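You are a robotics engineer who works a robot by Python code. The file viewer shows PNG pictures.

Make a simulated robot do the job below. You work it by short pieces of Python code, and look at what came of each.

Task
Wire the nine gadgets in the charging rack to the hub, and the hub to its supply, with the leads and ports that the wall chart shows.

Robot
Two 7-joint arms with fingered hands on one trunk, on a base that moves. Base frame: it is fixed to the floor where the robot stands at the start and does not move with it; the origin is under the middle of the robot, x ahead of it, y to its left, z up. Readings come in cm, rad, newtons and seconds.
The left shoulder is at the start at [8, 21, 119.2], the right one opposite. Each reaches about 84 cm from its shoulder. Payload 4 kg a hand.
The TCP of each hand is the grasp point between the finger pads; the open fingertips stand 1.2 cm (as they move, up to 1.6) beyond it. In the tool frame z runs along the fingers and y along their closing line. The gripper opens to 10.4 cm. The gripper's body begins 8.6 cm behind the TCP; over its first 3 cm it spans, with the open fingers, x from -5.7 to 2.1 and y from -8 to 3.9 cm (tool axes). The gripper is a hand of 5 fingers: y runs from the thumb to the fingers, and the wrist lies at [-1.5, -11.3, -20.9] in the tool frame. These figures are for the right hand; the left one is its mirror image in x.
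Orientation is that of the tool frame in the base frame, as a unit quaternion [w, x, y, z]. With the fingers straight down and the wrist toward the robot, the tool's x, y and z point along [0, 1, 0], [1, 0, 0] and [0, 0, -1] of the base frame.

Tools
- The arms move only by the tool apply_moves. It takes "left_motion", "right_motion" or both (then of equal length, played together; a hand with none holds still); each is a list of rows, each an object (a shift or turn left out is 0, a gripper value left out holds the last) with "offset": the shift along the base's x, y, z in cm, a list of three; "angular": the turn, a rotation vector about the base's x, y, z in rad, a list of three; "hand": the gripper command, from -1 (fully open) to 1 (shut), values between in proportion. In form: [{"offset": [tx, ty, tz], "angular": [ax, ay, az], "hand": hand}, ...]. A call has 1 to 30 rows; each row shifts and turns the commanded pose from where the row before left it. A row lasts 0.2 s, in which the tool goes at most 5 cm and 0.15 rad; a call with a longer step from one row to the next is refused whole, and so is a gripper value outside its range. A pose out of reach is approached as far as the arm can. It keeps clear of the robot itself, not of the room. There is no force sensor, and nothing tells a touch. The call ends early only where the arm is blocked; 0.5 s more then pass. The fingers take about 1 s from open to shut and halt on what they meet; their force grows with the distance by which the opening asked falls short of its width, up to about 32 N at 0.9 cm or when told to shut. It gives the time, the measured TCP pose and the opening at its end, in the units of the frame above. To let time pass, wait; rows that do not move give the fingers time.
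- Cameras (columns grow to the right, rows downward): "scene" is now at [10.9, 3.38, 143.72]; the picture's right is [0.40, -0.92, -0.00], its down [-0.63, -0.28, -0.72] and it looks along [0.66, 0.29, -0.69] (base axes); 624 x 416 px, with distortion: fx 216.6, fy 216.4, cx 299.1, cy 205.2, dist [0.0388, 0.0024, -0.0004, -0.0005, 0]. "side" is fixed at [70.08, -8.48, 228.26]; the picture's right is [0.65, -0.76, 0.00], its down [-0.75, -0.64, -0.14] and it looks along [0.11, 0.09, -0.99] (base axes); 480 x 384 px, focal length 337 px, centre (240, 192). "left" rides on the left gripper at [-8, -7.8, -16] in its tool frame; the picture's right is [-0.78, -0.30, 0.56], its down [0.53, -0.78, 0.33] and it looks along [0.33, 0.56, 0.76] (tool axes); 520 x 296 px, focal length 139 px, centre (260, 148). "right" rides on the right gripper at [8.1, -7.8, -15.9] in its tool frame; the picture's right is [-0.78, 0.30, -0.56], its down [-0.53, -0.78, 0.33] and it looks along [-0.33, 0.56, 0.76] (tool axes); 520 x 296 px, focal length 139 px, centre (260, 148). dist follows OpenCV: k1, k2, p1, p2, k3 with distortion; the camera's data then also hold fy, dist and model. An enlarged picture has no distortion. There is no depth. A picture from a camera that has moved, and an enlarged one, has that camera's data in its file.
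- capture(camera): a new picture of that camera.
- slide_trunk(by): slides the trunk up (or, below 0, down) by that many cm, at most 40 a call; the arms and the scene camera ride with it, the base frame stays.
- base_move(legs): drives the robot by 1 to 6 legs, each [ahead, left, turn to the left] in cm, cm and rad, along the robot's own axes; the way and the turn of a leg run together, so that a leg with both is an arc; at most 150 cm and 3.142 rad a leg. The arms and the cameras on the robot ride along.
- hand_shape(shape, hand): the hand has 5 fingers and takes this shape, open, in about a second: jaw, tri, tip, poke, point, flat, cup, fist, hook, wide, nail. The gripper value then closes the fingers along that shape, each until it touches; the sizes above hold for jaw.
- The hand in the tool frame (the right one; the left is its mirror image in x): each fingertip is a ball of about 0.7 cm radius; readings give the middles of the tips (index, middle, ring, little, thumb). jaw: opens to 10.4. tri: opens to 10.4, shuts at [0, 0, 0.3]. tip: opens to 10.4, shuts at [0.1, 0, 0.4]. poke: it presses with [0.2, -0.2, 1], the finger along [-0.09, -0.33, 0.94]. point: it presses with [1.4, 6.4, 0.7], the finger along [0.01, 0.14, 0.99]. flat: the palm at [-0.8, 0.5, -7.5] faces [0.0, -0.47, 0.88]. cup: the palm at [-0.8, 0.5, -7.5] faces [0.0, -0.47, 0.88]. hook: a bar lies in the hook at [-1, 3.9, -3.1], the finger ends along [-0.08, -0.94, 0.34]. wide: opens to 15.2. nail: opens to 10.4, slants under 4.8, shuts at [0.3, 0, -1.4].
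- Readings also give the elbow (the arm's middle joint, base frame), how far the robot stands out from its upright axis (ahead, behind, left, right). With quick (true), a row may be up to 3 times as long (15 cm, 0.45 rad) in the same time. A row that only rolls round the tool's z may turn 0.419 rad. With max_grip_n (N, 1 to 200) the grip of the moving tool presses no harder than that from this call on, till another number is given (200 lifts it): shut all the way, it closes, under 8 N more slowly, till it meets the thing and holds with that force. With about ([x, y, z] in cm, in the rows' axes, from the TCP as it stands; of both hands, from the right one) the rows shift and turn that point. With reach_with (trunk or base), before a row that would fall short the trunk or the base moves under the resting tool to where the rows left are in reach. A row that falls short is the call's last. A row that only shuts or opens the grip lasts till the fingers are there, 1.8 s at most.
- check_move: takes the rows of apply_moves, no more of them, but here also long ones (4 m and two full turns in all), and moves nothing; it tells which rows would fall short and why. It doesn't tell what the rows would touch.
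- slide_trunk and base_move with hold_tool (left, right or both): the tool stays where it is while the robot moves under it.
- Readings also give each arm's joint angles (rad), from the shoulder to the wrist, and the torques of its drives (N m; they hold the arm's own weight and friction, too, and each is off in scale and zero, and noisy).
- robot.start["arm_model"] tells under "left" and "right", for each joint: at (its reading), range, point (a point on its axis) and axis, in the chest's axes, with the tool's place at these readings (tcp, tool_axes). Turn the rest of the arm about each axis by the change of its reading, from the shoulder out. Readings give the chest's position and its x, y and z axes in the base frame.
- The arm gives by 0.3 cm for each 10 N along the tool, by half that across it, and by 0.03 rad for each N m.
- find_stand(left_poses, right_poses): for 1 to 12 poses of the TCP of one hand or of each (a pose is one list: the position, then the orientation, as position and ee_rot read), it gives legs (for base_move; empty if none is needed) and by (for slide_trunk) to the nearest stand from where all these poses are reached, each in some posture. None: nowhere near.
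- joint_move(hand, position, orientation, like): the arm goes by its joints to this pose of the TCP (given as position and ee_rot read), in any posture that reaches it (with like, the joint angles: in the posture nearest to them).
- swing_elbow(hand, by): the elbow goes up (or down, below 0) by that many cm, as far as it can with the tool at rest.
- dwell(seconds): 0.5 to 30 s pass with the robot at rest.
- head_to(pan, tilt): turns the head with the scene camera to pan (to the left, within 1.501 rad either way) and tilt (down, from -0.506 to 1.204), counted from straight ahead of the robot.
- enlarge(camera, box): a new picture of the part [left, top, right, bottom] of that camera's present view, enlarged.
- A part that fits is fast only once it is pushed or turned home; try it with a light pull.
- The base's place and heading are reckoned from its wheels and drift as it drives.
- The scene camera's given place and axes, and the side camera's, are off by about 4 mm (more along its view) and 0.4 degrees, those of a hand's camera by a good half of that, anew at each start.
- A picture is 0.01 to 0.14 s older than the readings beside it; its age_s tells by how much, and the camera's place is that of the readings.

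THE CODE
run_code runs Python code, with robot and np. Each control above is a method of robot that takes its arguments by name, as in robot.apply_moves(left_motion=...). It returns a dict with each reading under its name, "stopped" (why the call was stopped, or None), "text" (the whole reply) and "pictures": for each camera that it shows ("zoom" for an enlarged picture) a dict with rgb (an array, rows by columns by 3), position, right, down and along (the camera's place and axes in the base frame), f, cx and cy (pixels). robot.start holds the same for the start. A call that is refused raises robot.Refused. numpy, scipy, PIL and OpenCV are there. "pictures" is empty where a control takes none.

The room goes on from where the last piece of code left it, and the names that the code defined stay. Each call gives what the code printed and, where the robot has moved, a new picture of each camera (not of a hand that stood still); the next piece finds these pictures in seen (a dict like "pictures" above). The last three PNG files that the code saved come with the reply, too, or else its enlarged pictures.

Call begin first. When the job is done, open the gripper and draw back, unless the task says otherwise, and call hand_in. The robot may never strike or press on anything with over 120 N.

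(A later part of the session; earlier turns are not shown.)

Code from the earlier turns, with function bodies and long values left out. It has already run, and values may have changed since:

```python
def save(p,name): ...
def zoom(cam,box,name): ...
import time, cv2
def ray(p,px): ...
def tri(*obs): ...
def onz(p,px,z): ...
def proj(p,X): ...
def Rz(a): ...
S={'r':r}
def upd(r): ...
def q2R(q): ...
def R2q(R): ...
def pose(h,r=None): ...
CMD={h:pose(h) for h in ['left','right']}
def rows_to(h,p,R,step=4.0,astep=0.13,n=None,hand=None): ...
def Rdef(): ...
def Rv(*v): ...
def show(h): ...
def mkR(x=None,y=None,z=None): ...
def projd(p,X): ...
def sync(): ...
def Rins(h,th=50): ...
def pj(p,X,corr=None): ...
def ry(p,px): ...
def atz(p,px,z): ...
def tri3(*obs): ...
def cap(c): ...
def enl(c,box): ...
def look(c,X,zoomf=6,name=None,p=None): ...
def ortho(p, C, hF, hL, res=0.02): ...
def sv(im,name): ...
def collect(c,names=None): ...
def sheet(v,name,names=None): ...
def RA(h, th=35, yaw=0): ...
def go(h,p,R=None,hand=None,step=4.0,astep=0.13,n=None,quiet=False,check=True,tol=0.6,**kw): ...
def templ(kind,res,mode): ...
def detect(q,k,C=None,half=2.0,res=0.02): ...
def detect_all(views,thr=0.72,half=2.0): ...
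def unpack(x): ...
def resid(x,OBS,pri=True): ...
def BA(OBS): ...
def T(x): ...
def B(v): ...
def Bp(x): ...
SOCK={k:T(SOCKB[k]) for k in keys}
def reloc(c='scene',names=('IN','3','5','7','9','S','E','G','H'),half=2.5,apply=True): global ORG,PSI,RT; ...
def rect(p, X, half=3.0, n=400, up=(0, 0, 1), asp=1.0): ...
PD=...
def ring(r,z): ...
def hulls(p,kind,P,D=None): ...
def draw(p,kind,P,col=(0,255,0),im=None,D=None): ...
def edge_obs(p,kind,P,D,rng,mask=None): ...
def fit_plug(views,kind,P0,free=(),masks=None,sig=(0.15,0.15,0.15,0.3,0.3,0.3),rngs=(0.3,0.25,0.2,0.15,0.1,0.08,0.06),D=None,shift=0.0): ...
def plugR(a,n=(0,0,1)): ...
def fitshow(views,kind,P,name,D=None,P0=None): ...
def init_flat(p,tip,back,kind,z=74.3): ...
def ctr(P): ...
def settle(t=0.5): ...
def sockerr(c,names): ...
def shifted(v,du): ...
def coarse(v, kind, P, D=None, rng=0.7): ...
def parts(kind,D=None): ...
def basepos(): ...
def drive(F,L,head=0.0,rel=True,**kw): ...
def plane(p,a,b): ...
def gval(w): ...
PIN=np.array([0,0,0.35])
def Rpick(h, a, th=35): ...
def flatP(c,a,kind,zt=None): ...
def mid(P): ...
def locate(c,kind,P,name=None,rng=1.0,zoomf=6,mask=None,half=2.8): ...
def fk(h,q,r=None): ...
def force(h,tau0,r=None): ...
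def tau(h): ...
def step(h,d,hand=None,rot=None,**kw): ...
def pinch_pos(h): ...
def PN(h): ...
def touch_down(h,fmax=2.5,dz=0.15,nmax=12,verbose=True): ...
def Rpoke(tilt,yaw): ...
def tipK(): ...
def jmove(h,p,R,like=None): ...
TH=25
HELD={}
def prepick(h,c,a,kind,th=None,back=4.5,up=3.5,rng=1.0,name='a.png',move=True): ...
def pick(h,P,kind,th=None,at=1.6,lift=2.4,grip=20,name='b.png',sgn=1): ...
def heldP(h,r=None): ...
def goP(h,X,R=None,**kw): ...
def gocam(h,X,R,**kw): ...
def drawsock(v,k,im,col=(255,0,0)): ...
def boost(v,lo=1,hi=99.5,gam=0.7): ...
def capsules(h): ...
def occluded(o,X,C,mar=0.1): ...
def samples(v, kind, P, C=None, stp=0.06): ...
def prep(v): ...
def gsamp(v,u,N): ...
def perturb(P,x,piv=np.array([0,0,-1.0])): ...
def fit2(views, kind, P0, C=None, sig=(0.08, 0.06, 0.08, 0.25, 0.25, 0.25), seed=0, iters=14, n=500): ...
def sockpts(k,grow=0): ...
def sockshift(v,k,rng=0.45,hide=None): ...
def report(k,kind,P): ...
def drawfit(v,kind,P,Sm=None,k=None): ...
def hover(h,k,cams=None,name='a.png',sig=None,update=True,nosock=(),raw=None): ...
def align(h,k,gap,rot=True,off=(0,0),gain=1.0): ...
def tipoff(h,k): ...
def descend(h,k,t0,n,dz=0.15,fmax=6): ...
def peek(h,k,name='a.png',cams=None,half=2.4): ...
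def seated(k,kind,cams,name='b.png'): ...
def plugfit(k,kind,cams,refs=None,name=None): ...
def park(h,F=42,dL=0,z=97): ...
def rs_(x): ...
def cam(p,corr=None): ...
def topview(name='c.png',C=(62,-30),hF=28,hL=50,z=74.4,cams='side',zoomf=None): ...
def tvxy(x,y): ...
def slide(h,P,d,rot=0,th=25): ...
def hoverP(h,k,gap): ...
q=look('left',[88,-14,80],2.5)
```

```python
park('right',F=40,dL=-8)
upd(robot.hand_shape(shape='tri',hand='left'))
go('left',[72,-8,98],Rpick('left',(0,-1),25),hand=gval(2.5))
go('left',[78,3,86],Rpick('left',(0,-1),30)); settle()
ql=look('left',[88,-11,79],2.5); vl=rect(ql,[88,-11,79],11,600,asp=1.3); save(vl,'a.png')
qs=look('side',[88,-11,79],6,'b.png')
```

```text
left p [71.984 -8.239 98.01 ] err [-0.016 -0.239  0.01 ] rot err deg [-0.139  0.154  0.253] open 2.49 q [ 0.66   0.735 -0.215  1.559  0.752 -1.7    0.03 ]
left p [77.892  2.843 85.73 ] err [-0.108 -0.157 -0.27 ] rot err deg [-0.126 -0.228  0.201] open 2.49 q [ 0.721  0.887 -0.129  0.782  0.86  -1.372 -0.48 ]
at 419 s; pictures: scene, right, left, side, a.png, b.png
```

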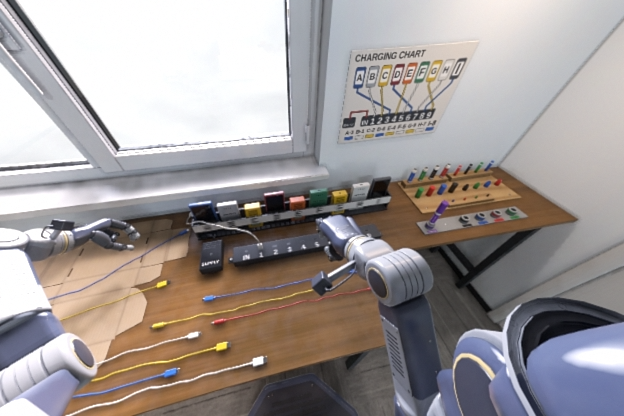

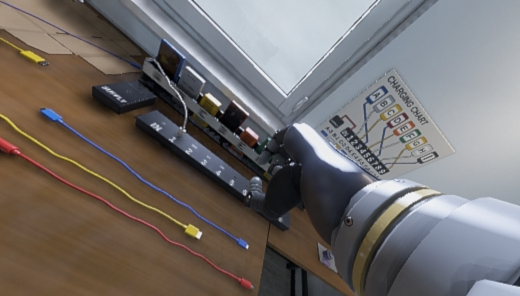

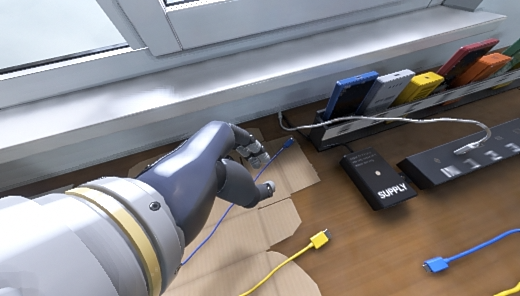

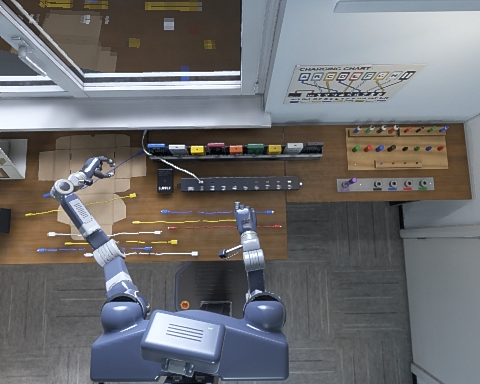

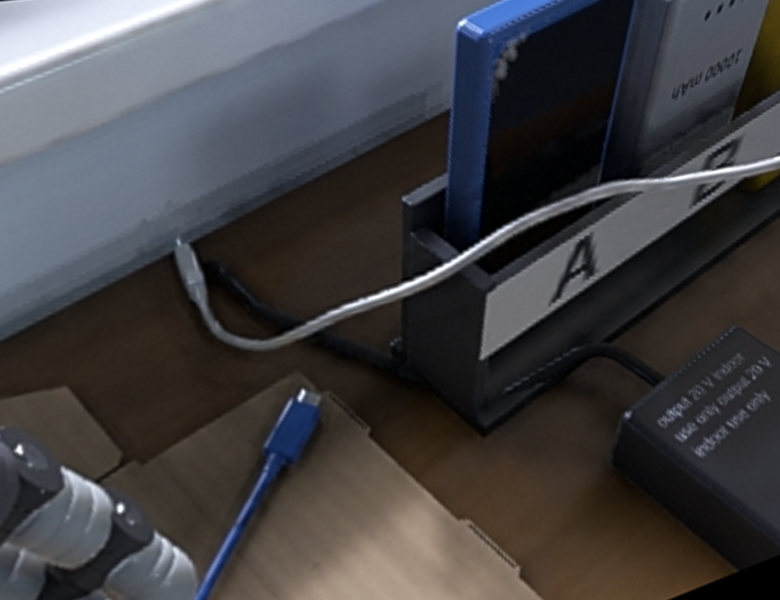

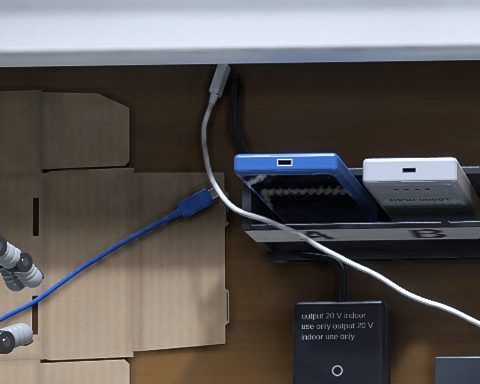

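```python
def curve3(p1,c1,p2,c2):
    c2=np.array(c2,float); s=np.linspace(0,len(c2)-1,300); dense=np.stack([np.interp(s,np.arange(len(c2)),c2[:,i]) for i in (0,1)],1)
    r2=[ry(p2,u) for u in dense]; out=[]
    for u in c1:
        o,d=ry(p1,u); e=[abs((o2-o)@np.cross(d,d2))/np.linalg.norm(np.cross(d,d2)) for o2,d2 in r2]
        i=int(np.argmin(e)); X,_=tri3((p1,u),(p2,dense[i])); out.append(X); print(u,X.round(2),round(e[i],2))
    return np.array(out)
cv_=curve3(qs,[(213,98),(204,130),(208,165),(220,193),(238,211),(270,222),(310,240),(360,268),(410,294),(460,314)],vl,[(180,245),(200,300),(218,333),(255,345),(290,337),(340,314),(400,292),(450,268),(500,236),(560,207),(620,186),(700,177),(779,162)])
```

```text
(213, 98) [96.81 -7.56 74.52] 0.03
(204, 130) [94.16 -6.97 74.76] 0.01
(208, 165) [90.76 -7.91 76.69] 0.01
(220, 193) [87.64 -9.79 79.93] 0.01
(238, 211) [ 85.73 -11.69  81.86] 0.0
(270, 222) [ 84.45 -14.48  83.42] 0.01
(310, 240) [ 82.84 -17.63  84.18] 0.03
(360, 268) [ 80.66 -21.35  84.39] 0.01
(410, 294) [ 80.33 -24.33  82.3 ] 2.42
(460, 314) [ 80.38 -27.38  79.98] 4.69
at 419 s; pictures: none, as the robot has not moved
```

```python
go('left',[66,-10,96],Rv(0,0,-10)@Rv(0,-20,0)@Rdef())
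drive(22,-15)
c=np.array([89.7,-8.5,77.7]); R=Rpoke(28,35)
go('left',c+[-8,4,10],R,hand=gval(3.0))
go('left',c-4.5*R[:,2]-R@PIN,R,step=2); settle()
ql=look('left',c,3); vl=rect(ql,c,7,450,asp=1.2); im=vl['rgb'].copy()
for X in list(cv_[:7])+[c]: u=pj(vl,X); cv2.circle(im,(int(u[0]),int(u[1])),3,(255,0,0),1)
sv(im,'a.png')
```

```text
left p [ 66.047 -10.201  96.01 ] err [ 0.047 -0.201  0.01 ] rot err deg [-0.086 -0.247 -0.293] open 2.49 q [ 0.744  0.26  -0.305  2.084  0.559 -1.419 -0.391]
base (array([ 22.287, -14.186]), np.float64(-0.005779723398525949))
reloc n 7 deg 0.228 shift [0.318 0.579] res 0.013
left p [81.686 -4.653 87.67 ] err [-0.014 -0.153 -0.03 ] rot err deg [-0.461 -0.209 -0.126] open 3.01 q [ 0.438  0.546 -0.428  1.285  1.19  -1.145 -1.087]
left p [88.615 -6.691 81.93 ] err [ 0.221 -0.057 -0.052] rot err deg [-0.085 -0.012 -0.187] open 3.01 q [ 0.255  0.742 -0.374  0.78   1.347 -0.974 -1.365]
at 427 s; pictures: scene, right, left, side, a.png
```

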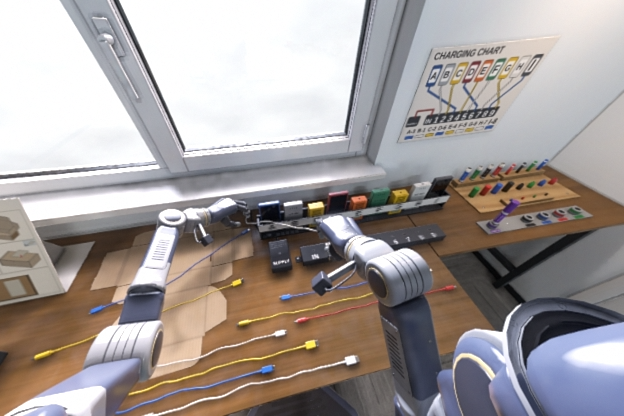

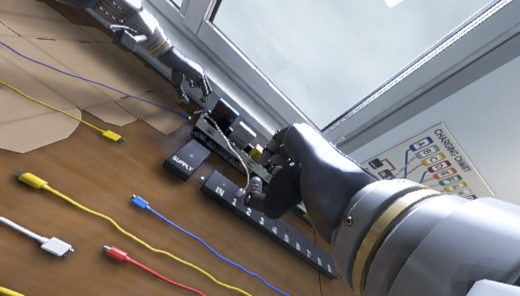

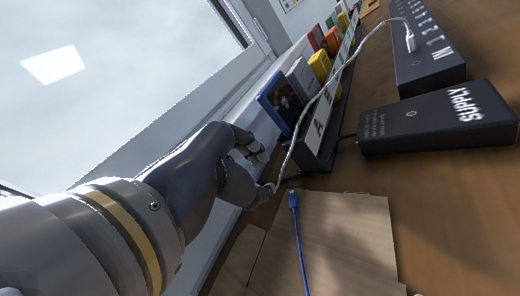

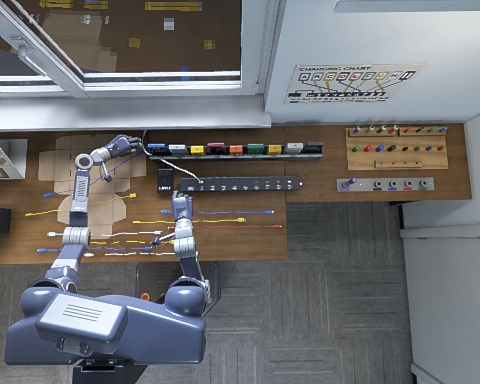

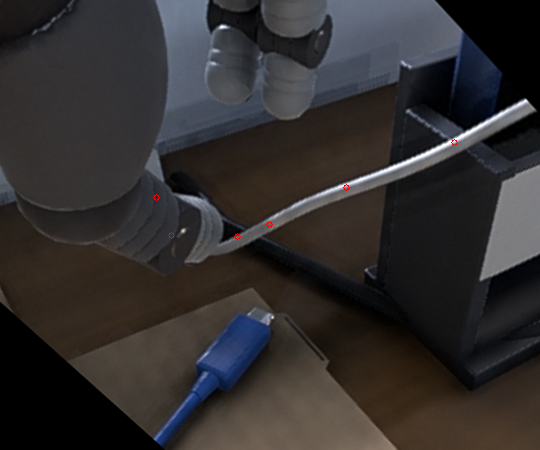

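```python
t0=tau('left')
go('left',c+0.5*R[:,2]-R@PIN,R,step=1); settle(); print(force('left',t0).round(1))
ql=look('left',c,5); v1=rect(ql,c,4,400)
step('left',[0,0,0],hand=1.0,max_grip_n=10); settle(); print(S['r']['left_opening'],S['r']['left_fingertips'])
ql=look('left',c,5); v2=rect(ql,c,4,400); sv(np.hstack([v1['rgb'],v2['rgb']]),'a.png')
```

```text
left p [89.841 -8.544 77.49 ] err [ 0.101  0.014 -0.078] rot err deg [ 0.018 -0.13  -0.148] open 3.01 q [ 0.147  0.806 -0.305  0.51   1.454 -0.895 -1.581]
[ 1.8 -1.2 -1.5]
0.0 [[-0.88, -0.07, 0.4], [0.88, 0.23, 0.39], [2.46, -0.72, -5.97], [3.62, -0.76, -6.67], [0.19, -0.6, 0.47]]
at 432 s; pictures: scene, left, side, a.png
```

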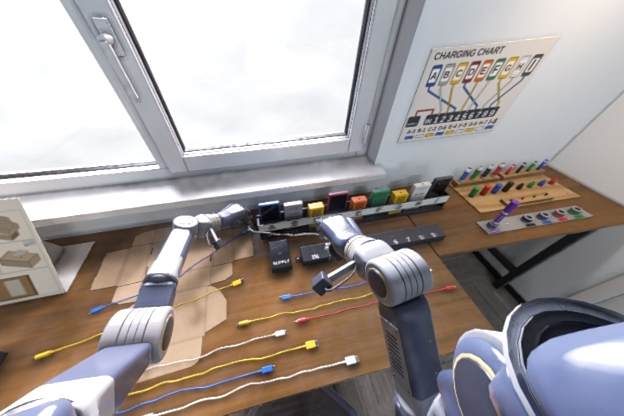

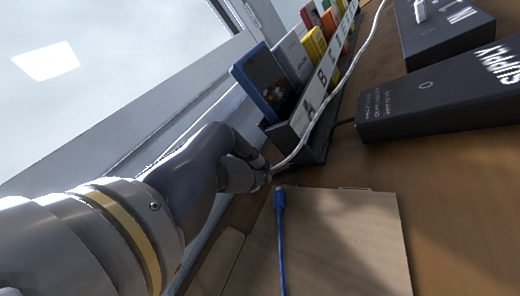

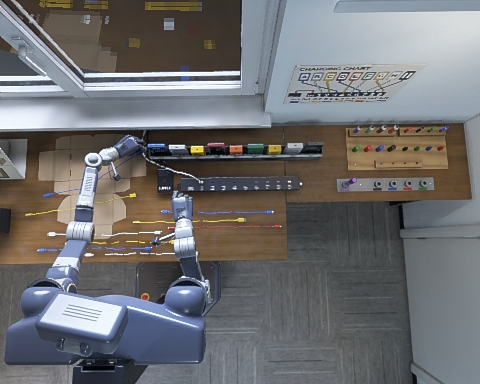

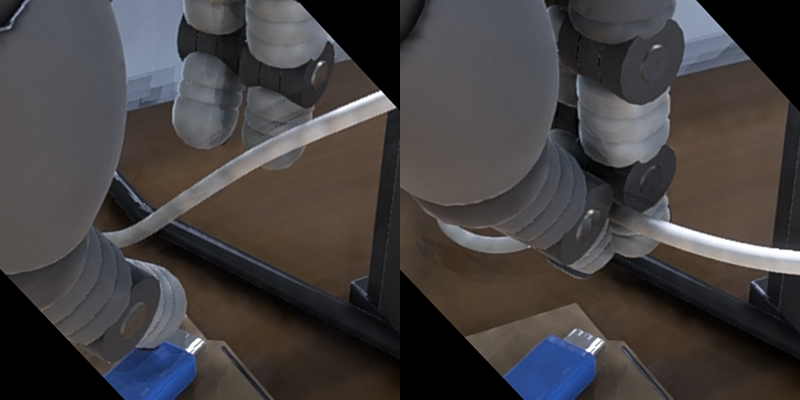

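```python
for X in [(88,-7.5,81),(84,-7.5,86),(78,-8,88)]:
    go('left',np.array(X)-R@PIN,R,step=1.5,quiet=True)
settle()
q=look('scene',[80,-10,82],4,'a.png'); topview('c.png',(78,-15),18,26,z=78)
```

```text
at 437 s; pictures: scene, left, side, a.png, c.png
```

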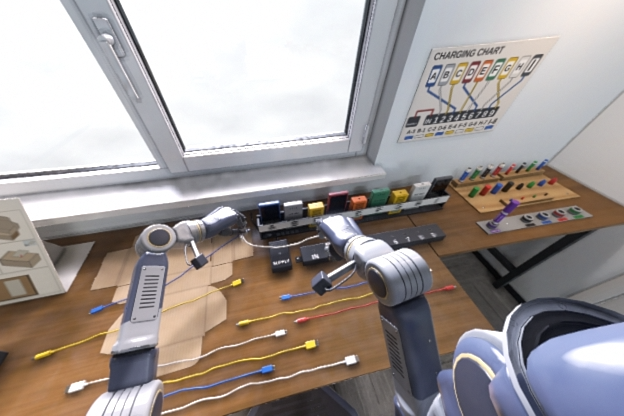

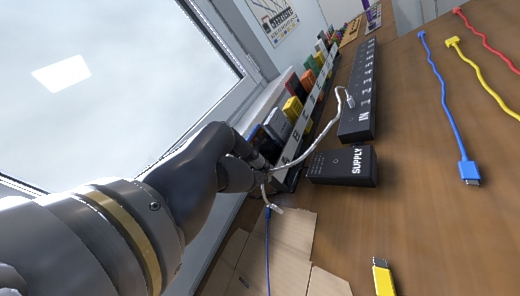

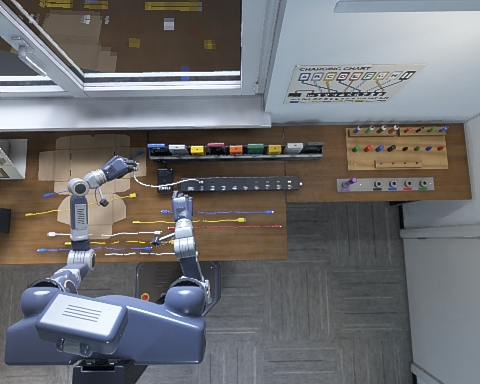

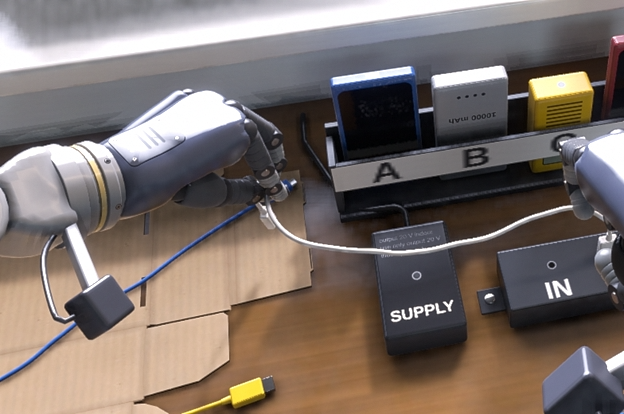

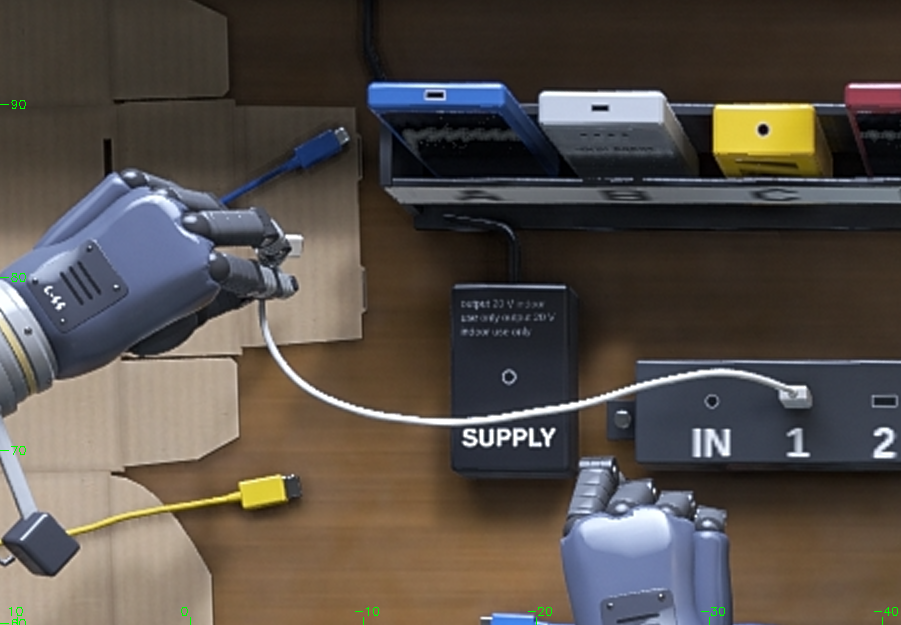

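```python
park('right',F=36,dL=-14)
R=Rpoke(10,85)
go('left',np.array([65,-9,90])-R@PIN,R,step=2,astep=0.1); settle(1.0)
q=look('scene',[64,-10,82],3.5,'a.png'); q2=look('right',[64,-10,82],3); v2=rect(q2,[64,-10,82],12,450,asp=1.2); save(v2,'b.png')
```

```text
left p [65.083 -8.924 90.26 ] err [ 0.144  0.07  -0.085] rot err deg [-0.003 -0.209 -0.11 ] open 0.0 q [ 0.093  0.119 -0.665  2.124 -0.304 -1.478  0.431]
at 441 s; pictures: scene, right, left, side, a.png, b.png
```

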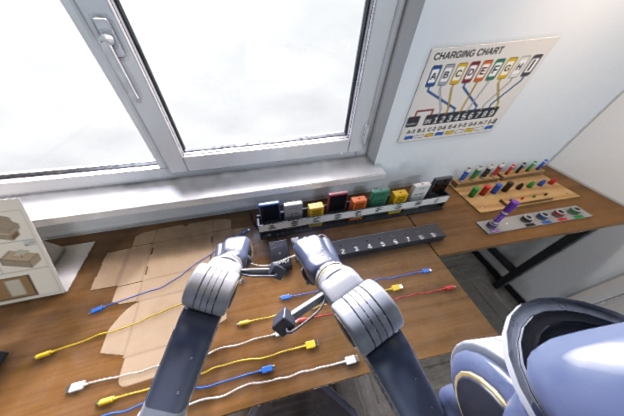

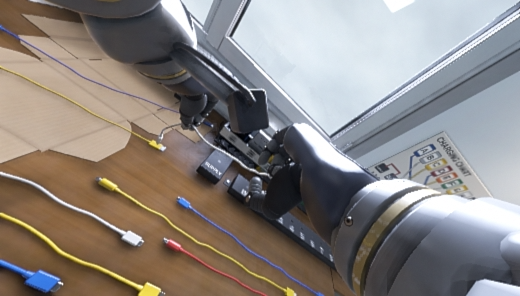

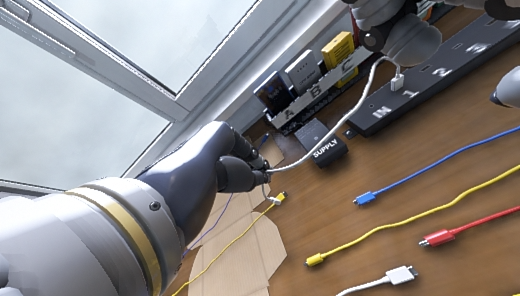

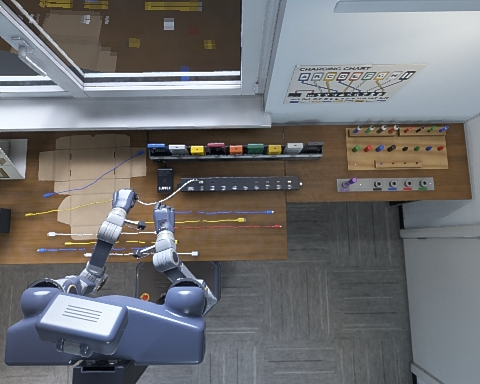

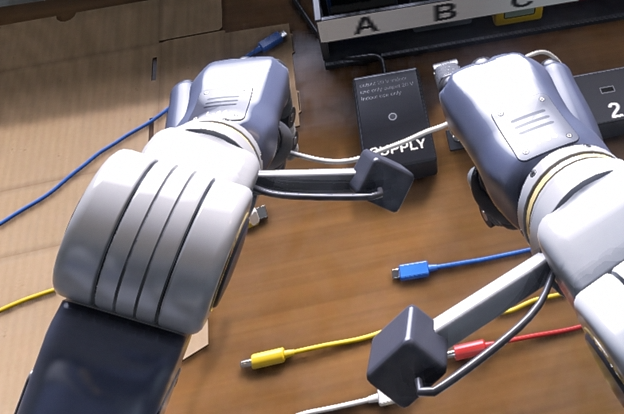

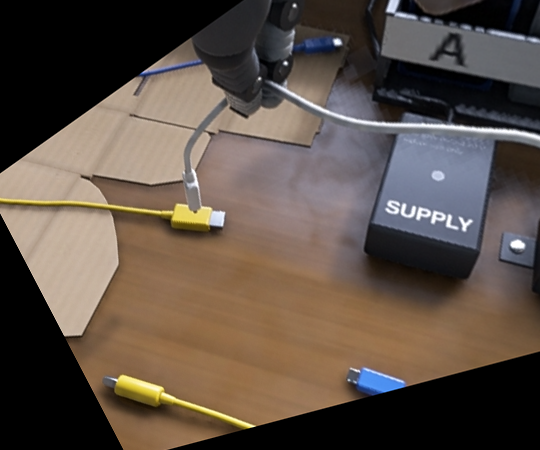

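```python
park('right',F=38,dL=10)
go('left',np.array([66.5,-9,84])-R@PIN,R,step=1.5,quiet=True)
go('left',np.array([66.5,-12,81.5])-R@PIN,R,step=1.0,quiet=True); settle()
q2=look('right',[64,-9,77],4); v1=rect(q2,[64,-9,77],8,400,asp=1.2)
go('left',np.array([65.5,-16,79])-R@PIN,R,step=1.0,quiet=True); settle()
q2=look('right',[64,-11,77],4); v2=rect(q2,[64,-11,77],8,400,asp=1.2); sv(np.hstack([v1['rgb'],v2['rgb']]),'b.png')
```

```text
NOT MOVED: right hand would fall short: row 1, 2, 3, 4, 5, 6, 7 (row 1: the arm would meet the robot's body; short by 1.3 cm and 0.0 rad; another posture of the arm reaches the last pose; with reach_with the robot looks for a place from which the rows are in reach)
right fingertips at the last pose, as now bent (base frame): [[76.8, 6.6, 98.8], [75.8, 3.3, 101.2], [76.7, 1.9, 101.9], [77.4, 1.0, 102.5], [74.8, 3.8, 97.7]]
Traceback (most recent call last):
  File "code79", line 2, in <module>
    park('right',F=38,dL=10)
    ~~~~^^^^^^^^^^^^^^^^^^^^
  File "code66", line 4, in park
    go(h,[b[0]+F,b[1]+s*(22+dL),z],Rv(0,0,-s*10)@Rv(0,-20,0)@Rdef(),quiet=True)
    ~~^^^^^^^^^^^^^^^^^^^^^^^^^^^^^^^^^^^^^^^^^^^^^^^^^^^^^^^^^^^^^^^^^^^^^^^^^
  File "code14", line 9, in go
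    print('NOT MOVED:',t); raise RuntimeError('reach')
                           ^^^^^^^^^^^^^^^^^^^^^^^^^^^
RuntimeError: reach
at 441 s; pictures: scene, side
```

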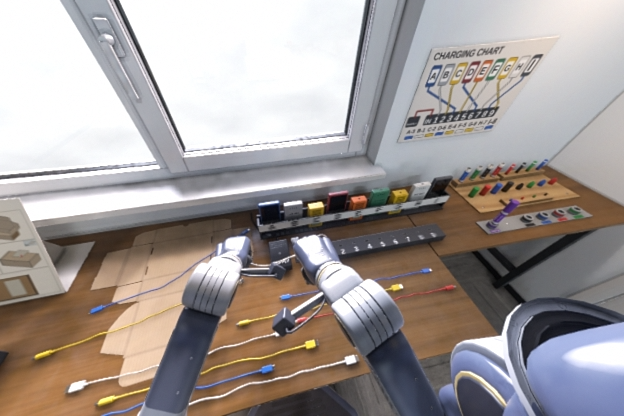

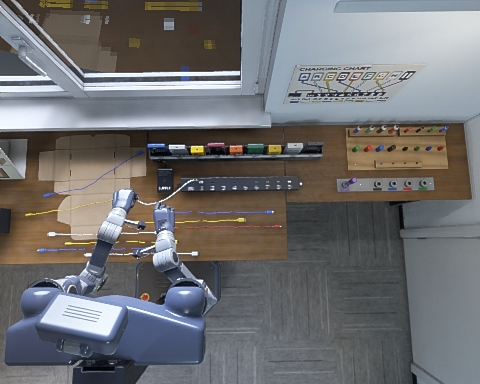

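```python
show('right'); show('left'); print(S['r']['right_elbow'],T(S['r']['right_elbow']))
for d in [(0,-4,0),(3,-3,0),(4,0,0),(0,0,3),(-3,-3,0),(2,-2,-2)]:
    print(d,robot.check_move(right_motion=rows_to('right',CMD['right'][0]+d,CMD['right'][1]))['text'].split('\n')[0][:150])
```

```text
right p [ 58.063 -22.392  96.93 ] err [-0.066  0.147 -0.07 ] rot err deg [ 0.028 -0.131  0.357] open 2.0 q [ 0.058 -0.136 -0.714  2.487 -0.44  -1.421  0.253]
left p [65.09  -8.931 90.25 ] err [ 0.151  0.064 -0.095] rot err deg [-0.097 -0.255 -0.271] open 0.0 q [ 0.093  0.12  -0.665  2.124 -0.3   -1.478  0.429]
[43.4, -11.98, 89.44] [ 24.157 -36.881  89.44 ]
(0, -4, 0) right hand would fall short: row 1 (row 1: the arm would meet the robot's body; short by 2.2 cm and 0.0 rad; the last pose is in reach with the trunk 
(3, -3, 0) every row is in reach
(4, 0, 0) every row is in reach
(0, 0, 3) every row is in reach
(-3, -3, 0) right hand would fall short: row 1, 2 (row 1: the arm would meet the robot's body; short by 1.1 cm and 0.0 rad; the last pose is in reach with the tru
(2, -2, -2) every row is in reach
at 441 s; pictures: scene, side
```

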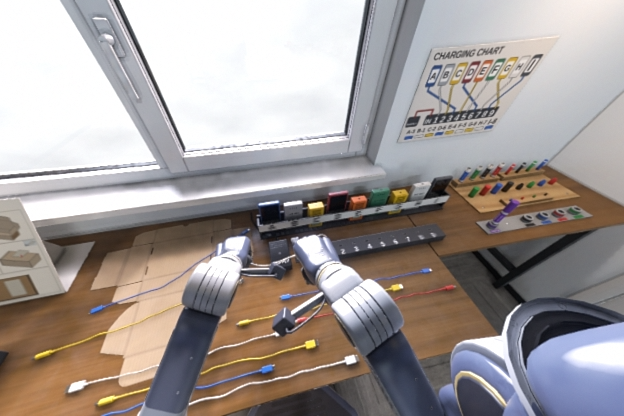

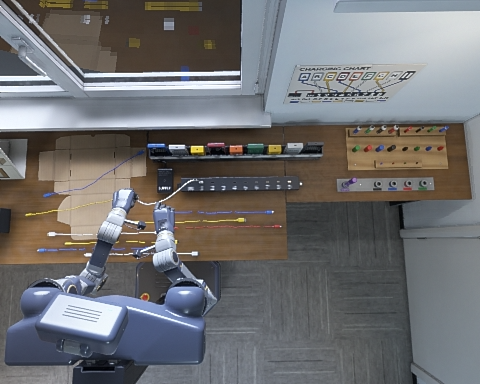

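```python
go('right',[66,-28,98]); go('right',[68,-48,98],Rv(0,0,10)@Rv(0,-20,0)@Rdef())
go('left',np.array([66.5,-9,84])-R@PIN,R,step=1.5,quiet=True)
go('left',np.array([66.5,-12,81.5])-R@PIN,R,step=1.0,quiet=True); settle()
q2=look('right',[64,-9,77],5); v1=rect(q2,[64,-9,77],8,400,asp=1.2)
go('left',np.array([65.5,-15,79.5])-R@PIN,R,step=1.0,quiet=True); settle()
q2=look('right',[64,-11,77],5); v2=rect(q2,[64,-11,77],8,400,asp=1.2); sv(np.hstack([v1['rgb'],v2['rgb']]),'b.png')
```

```text
right p [ 65.951 -27.92   98.   ] err [-0.049  0.08   0.   ] rot err deg [ 0.028 -0.131  0.357] open 2.0 q [ 0.274  0.145 -0.476  2.334  0.03  -1.464  0.054]
right p [ 67.903 -48.128  97.88 ] err [-0.097 -0.128 -0.12 ] rot err deg [-0.062 -0.202  0.302] open 2.0 q [ 0.73   0.34  -0.066  2.065  0.703 -1.59  -0.522]
at 450 s; pictures: scene, right, left, side, b.png
```

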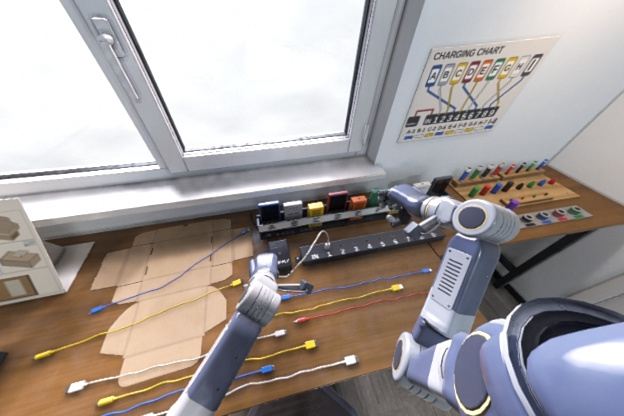

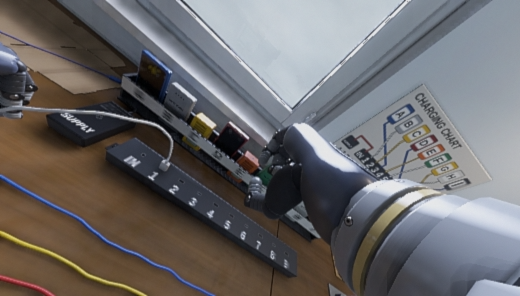

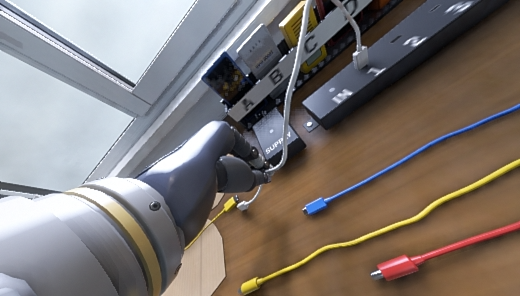

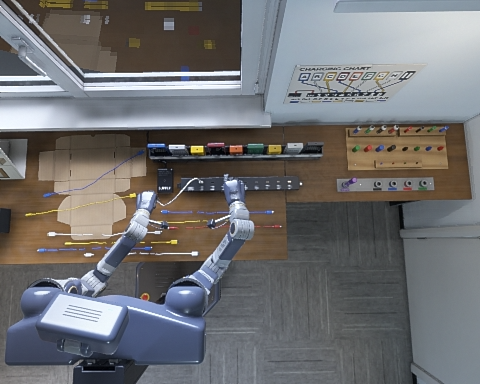

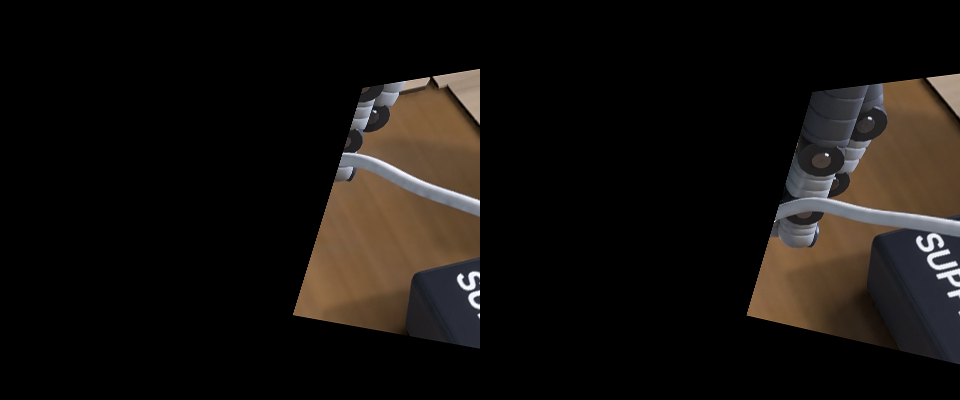

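```python
go('left',np.array([64.5,-18,77.0])-R@PIN,R,step=1.0,quiet=True); settle()
q2=look('left',[64,-10,75],4); v1=rect(q2,[64,-10,75],7,400,asp=1.2)
step('left',[0,0,0],hand=gval(2.5)); settle()
step('left',[-2,0,8],n=4); go('left',[62,10,95],Rv(0,0,-10)@Rv(0,-20,0)@Rdef()); settle()
topview('c.png',(68,-18),16,26); q2=look('left',[64,-10,75],4); v2=rect(q2,[64,-10,75],6,400,asp=1.2); sv(np.hstack([v1['rgb'],v2['rgb']]),'b.png')
```

```text
left p [61.823  9.894 94.94 ] err [-0.177 -0.106 -0.06 ] rot err deg [ 0.083 -0.169 -0.234] open 2.44 q [ 0.527 -0.089  0.01   2.381  0.581 -1.445 -0.515]
at 458 s; pictures: scene, left, side, c.png, b.png
```

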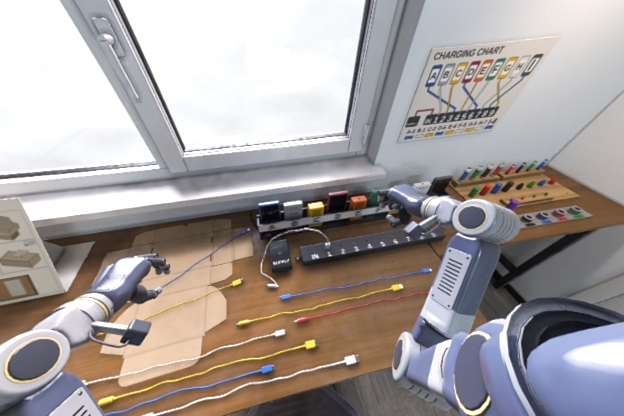

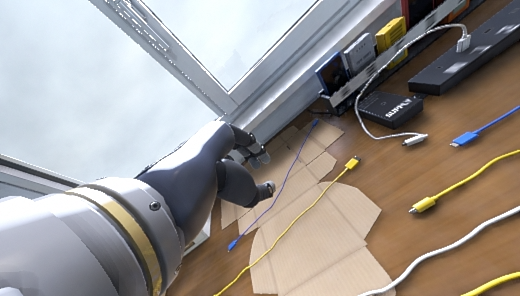

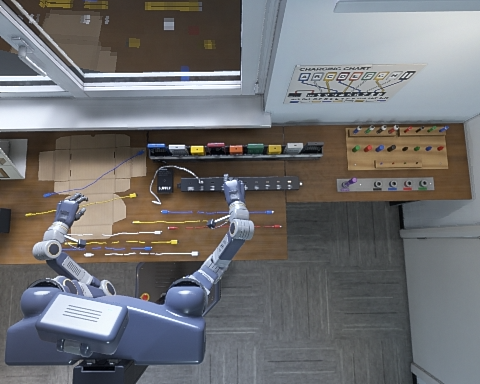

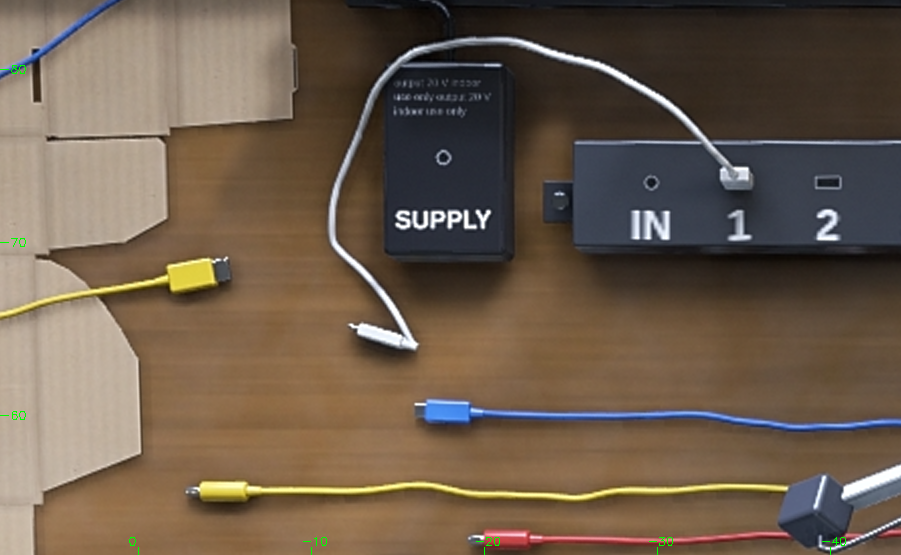

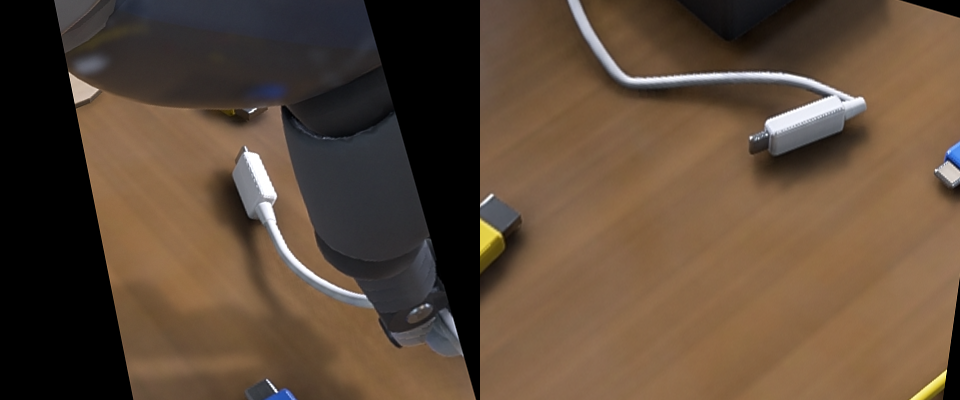

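```python
upd(robot.hand_shape(shape='nail',hand='left')); step('left',[0,0,0],hand=gval(2.4))
go('left',[64,-4,84],Rpick('left',(0,-1),35)); settle()
X=np.array([64.6,-14,74.8])
q2=look('left',X+[1,0,0],5); v1=rect(q2,X+[1,0,0],4.5,450,asp=1.2)
q2=look('scene',X+[1,0,0],6); v2=rect(q2,X+[1,0,0],4.5,450,asp=1.2); sv(np.hstack([v1['rgb'],v2['rgb']]),'b.png')
```

```text
left p [64.115 -3.992 84.09 ] err [0.115 0.008 0.09 ] rot err deg [-0.028  0.136 -0.376] open 2.49 q [ 0.374 -0.113 -0.204  1.984  0.595 -1.267  0.04 ]
at 463 s; pictures: scene, left, side, b.png
```

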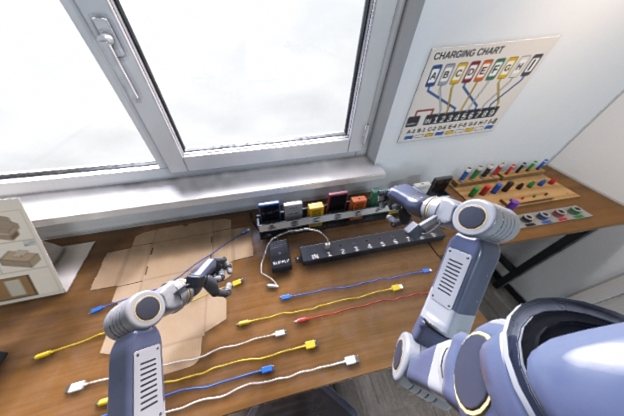

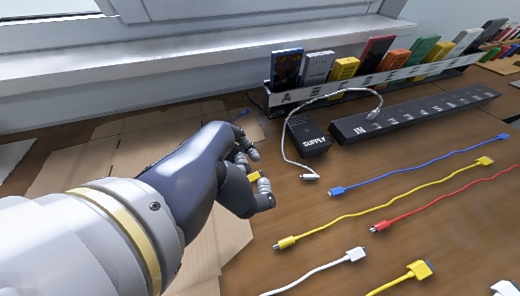

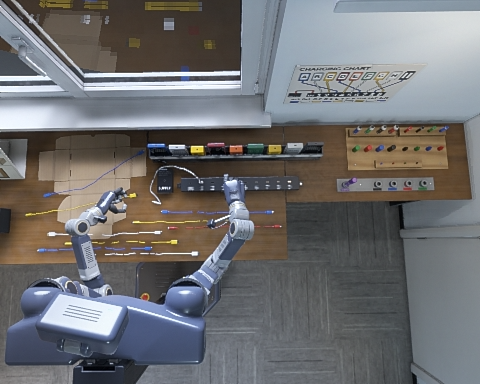

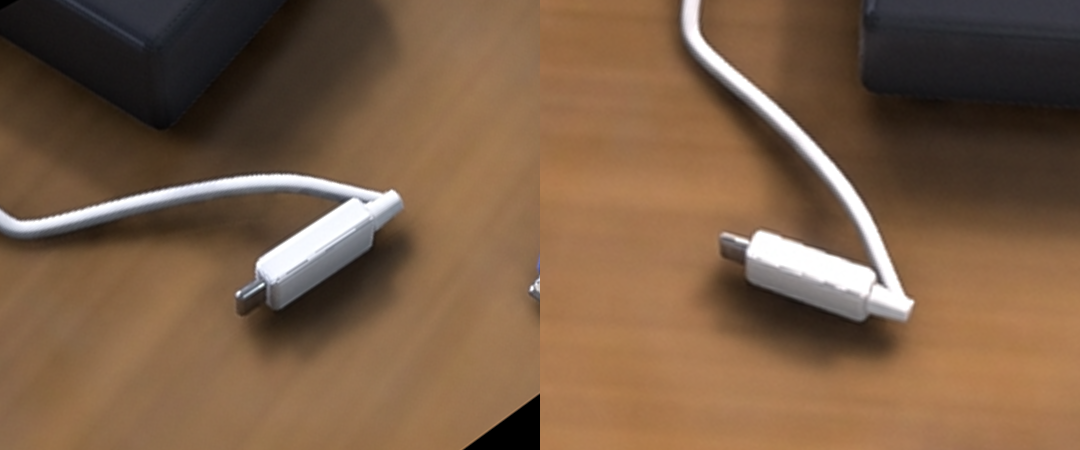

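```python
tp,_=tri3((v1,(240,303)),(v2,(180,243))); bk,_2=tri3((v1,(397,199)),(v2,(371,310))); print(tp,_,bk,_2)
a=(tp-bk)/np.linalg.norm(tp-bk)
best=None
for roll in (60,90,120):
    R0=plugR(a)@Rv(0,0,roll); P0=(tp-a*0.67,R0)
    vs=[shifted(v,(pj(v,tp)*0+np.array(u)-pj(v,tp))) for v,u in ((v1,(240,303)),(v2,(180,243)))]
    P,q,Sm=fit2(vs,'c',P0,None,sig=(0.1,0.1,0.4,0.15,0.15,0.15)); print(roll,P[0],P[1].T,q)
sv(np.hstack([draw(v,'c',P) for v in vs]),'a.png'); Pk=P
cv_=curve3(v2,[(355,285),(335,235),(300,180),(250,130),(200,90),(155,45)],v1,[(385,199),(340,189),(290,181),(220,187),(150,200),(80,218),(25,228),(0,215)])
```

```text
[ 65.062 -12.245  74.759] [0.012, 0.012] [ 63.955 -16.135  74.558] [0.036, 0.036]
60 [ 64.97  -12.955  74.994] [[-0.29   0.079  0.954]
 [ 0.914 -0.271  0.3  ]
 [ 0.282  0.959  0.006]] [(139, 0.86), (151, 0.91)]
90 [ 64.917 -12.877  74.643] [[-0.009 -0.016  1.   ]
 [ 0.956 -0.294  0.004]
 [ 0.294  0.956  0.018]] [(143, 1.0), (160, 0.97)]
120 [ 64.909 -12.876  74.66 ] [[-0.006 -0.004  1.   ]
 [ 0.954 -0.299  0.004]
 [ 0.299  0.954  0.006]] [(146, 0.98), (160, 0.97)]
(355, 285) [ 64.49 -15.79  74.62] 0.01
(335, 235) [ 65.52 -15.32  74.68] 0.01
(300, 180) [ 66.8  -14.53  74.47] 0.0
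(250, 130) [ 67.87 -13.43  74.44] 0.01
(200, 90) [ 68.62 -12.34  74.59] 0.01
(155, 45) [ 69.75 -11.31  74.29] 0.0
at 463 s; pictures: a.png
```

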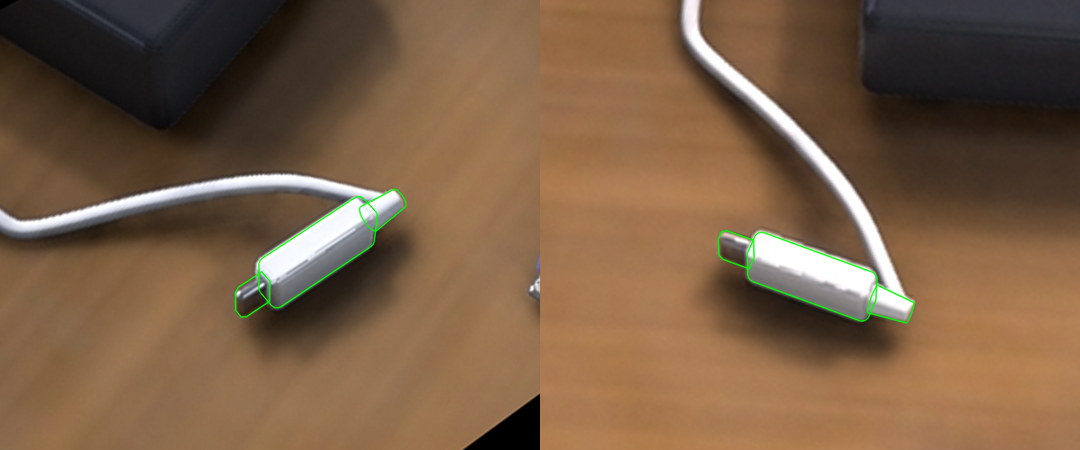

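```python
upd(robot.hand_shape(shape='poke',hand='left')); settle(1.0)
PK=np.array(S['r']['left_fingertips'][0]); print(PK); R=Rv(0,0,10)@Rdef()
go('left',np.array([66.3,-13.1,79])-R@PK,R)
go('left',np.array([66.3,-13.1,75.8])-R@PK,R,step=1.5); settle(); t0=tau('left'); e=np.array([66.3,-13.1,75.8])-tipK(); step('left',e)
step('left',[0,0,-0.75],n=2); print(tipK(),force('left',t0).round(1))
step('left',[-2.6,0,0],n=6); print(tipK(),force('left',t0).round(1))
step('left',[0.5,0,5],n=3); step('left',[0,8,3],n=3); settle()
X=np.array([64,-14,74.8]); q2=look('left',X,5); v1=rect(q2,X,4.5,450,asp=1.2)
q2=look('scene',X,6); v2=rect(q2,X,4.5,450,asp=1.2); sv(np.hstack([v1['rgb'],v2['rgb']]),'b.png')
```

```text
[-0.13  0.01  0.29]
left p [ 66.187 -13.081  79.34 ] err [-0.081 -0.107  0.05 ] rot err deg [-0.092 -0.311 -0.045] open 0.0 q [-0.094  0.216 -0.661  1.702 -0.386 -1.475  0.918]
left p [ 66.171 -13.23   76.07 ] err [-0.097 -0.256 -0.02 ] rot err deg [-0.247 -0.265 -0.154] open 0.0 q [-0.089  0.175 -0.661  1.625 -0.414 -1.372  0.951]
[ 66.322 -12.893  75.001] [-0.8  0.1  1.3]
[ 63.655 -13.004  74.971] [1.3 0.  0.5]
at 475 s; pictures: scene, left, side, b.png
```

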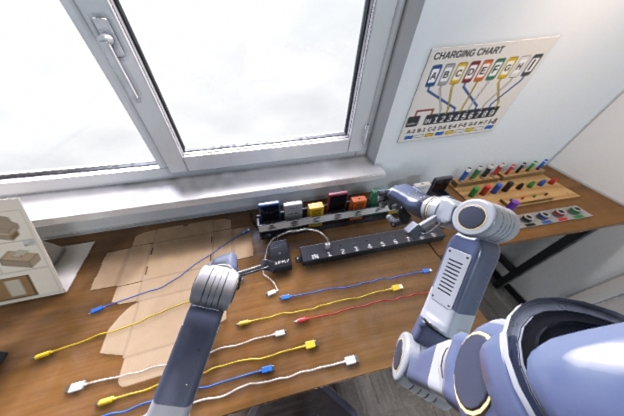

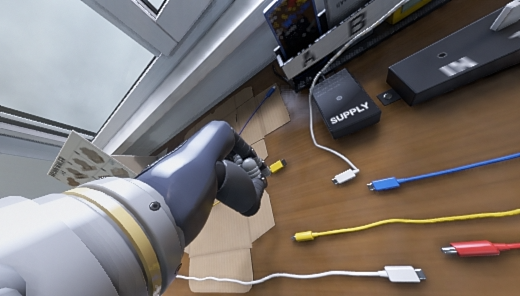

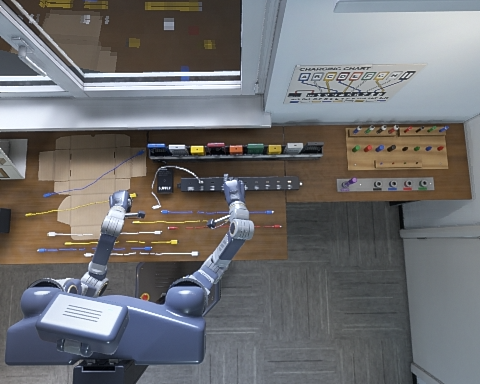

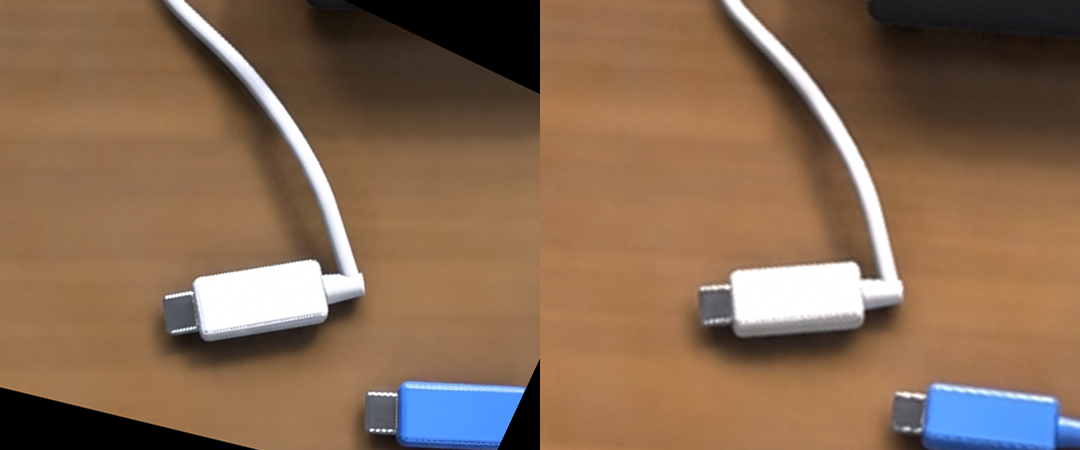

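```python
def park(h,F=46,dL=4,z=98):
    b,_=basepos(); s=1 if h=='left' else -1
    go(h,[b[0]+F,b[1]+s*(22+dL),z],Rv(0,0,-s*10)@Rv(0,-20,0)@Rdef(),quiet=True)
step('left',[0,3,8],n=2); park('left'); upd(robot.hand_shape(shape='nail',hand='left')); step('left',[0,0,0],hand=gval(2.4))
upd(robot.hand_shape(shape='tip',hand='right')); step('right',[0,0,0],hand=gval(2.1))
R=Rpick('right',(0,1),25)
go('right',[62,-24,90],R)
P=flatP((62.3,-13.7),(-0.1,1),'c')
go('right',mid(P)+[0,-4.5,5]-R@PIN,R); settle()
Pw=locate('right','c',P,'a.png')
X=slide('right',Pw,(-0.3,4.0))
step('right',[0,-3,4],n=2); upd(robot.hand_shape(shape='nail',hand='right')); step('right',[0,0,0],hand=gval(2.35))
Pw=prepick('right',X[:2],Pw[1][:2,2],'c',name='b.png')
```

```text
right p [ 62.002 -23.914  89.88 ] err [ 0.002  0.086 -0.12 ] rot err deg [ 0.128 -0.349 -0.281] open 2.02 q [ 0.288 -0.019 -0.377  2.206  0.29  -1.473  0.305]
right p [ 62.278 -18.173  79.52 ] err [-0.022  0.175 -0.172] rot err deg [ 0.084 -0.029 -0.055] open 2.02 q [ 0.269 -0.182 -0.536  1.934  0.129 -1.044  0.339]
plug mid [ 62.46  -13.911  74.375] dir deg 99.3 [(135, 0.01, 0.9)]
touch [ 62.544 -14.029  74.911]
opening 0.8
right p [ 62.62 -14.05  76.98] err [-0.288 -0.106  0.012] rot err deg [-0.185 -0.092 -0.069] open 2.25 q [ 0.204 -0.089 -0.574  1.78   0.216 -0.984  0.271]
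plug mid [ 62.235 -10.112  74.375] dir deg 99.5 [(136, 0.006, 0.93)]
at 502 s; pictures: scene, right, left, side, a.png, b.png
```

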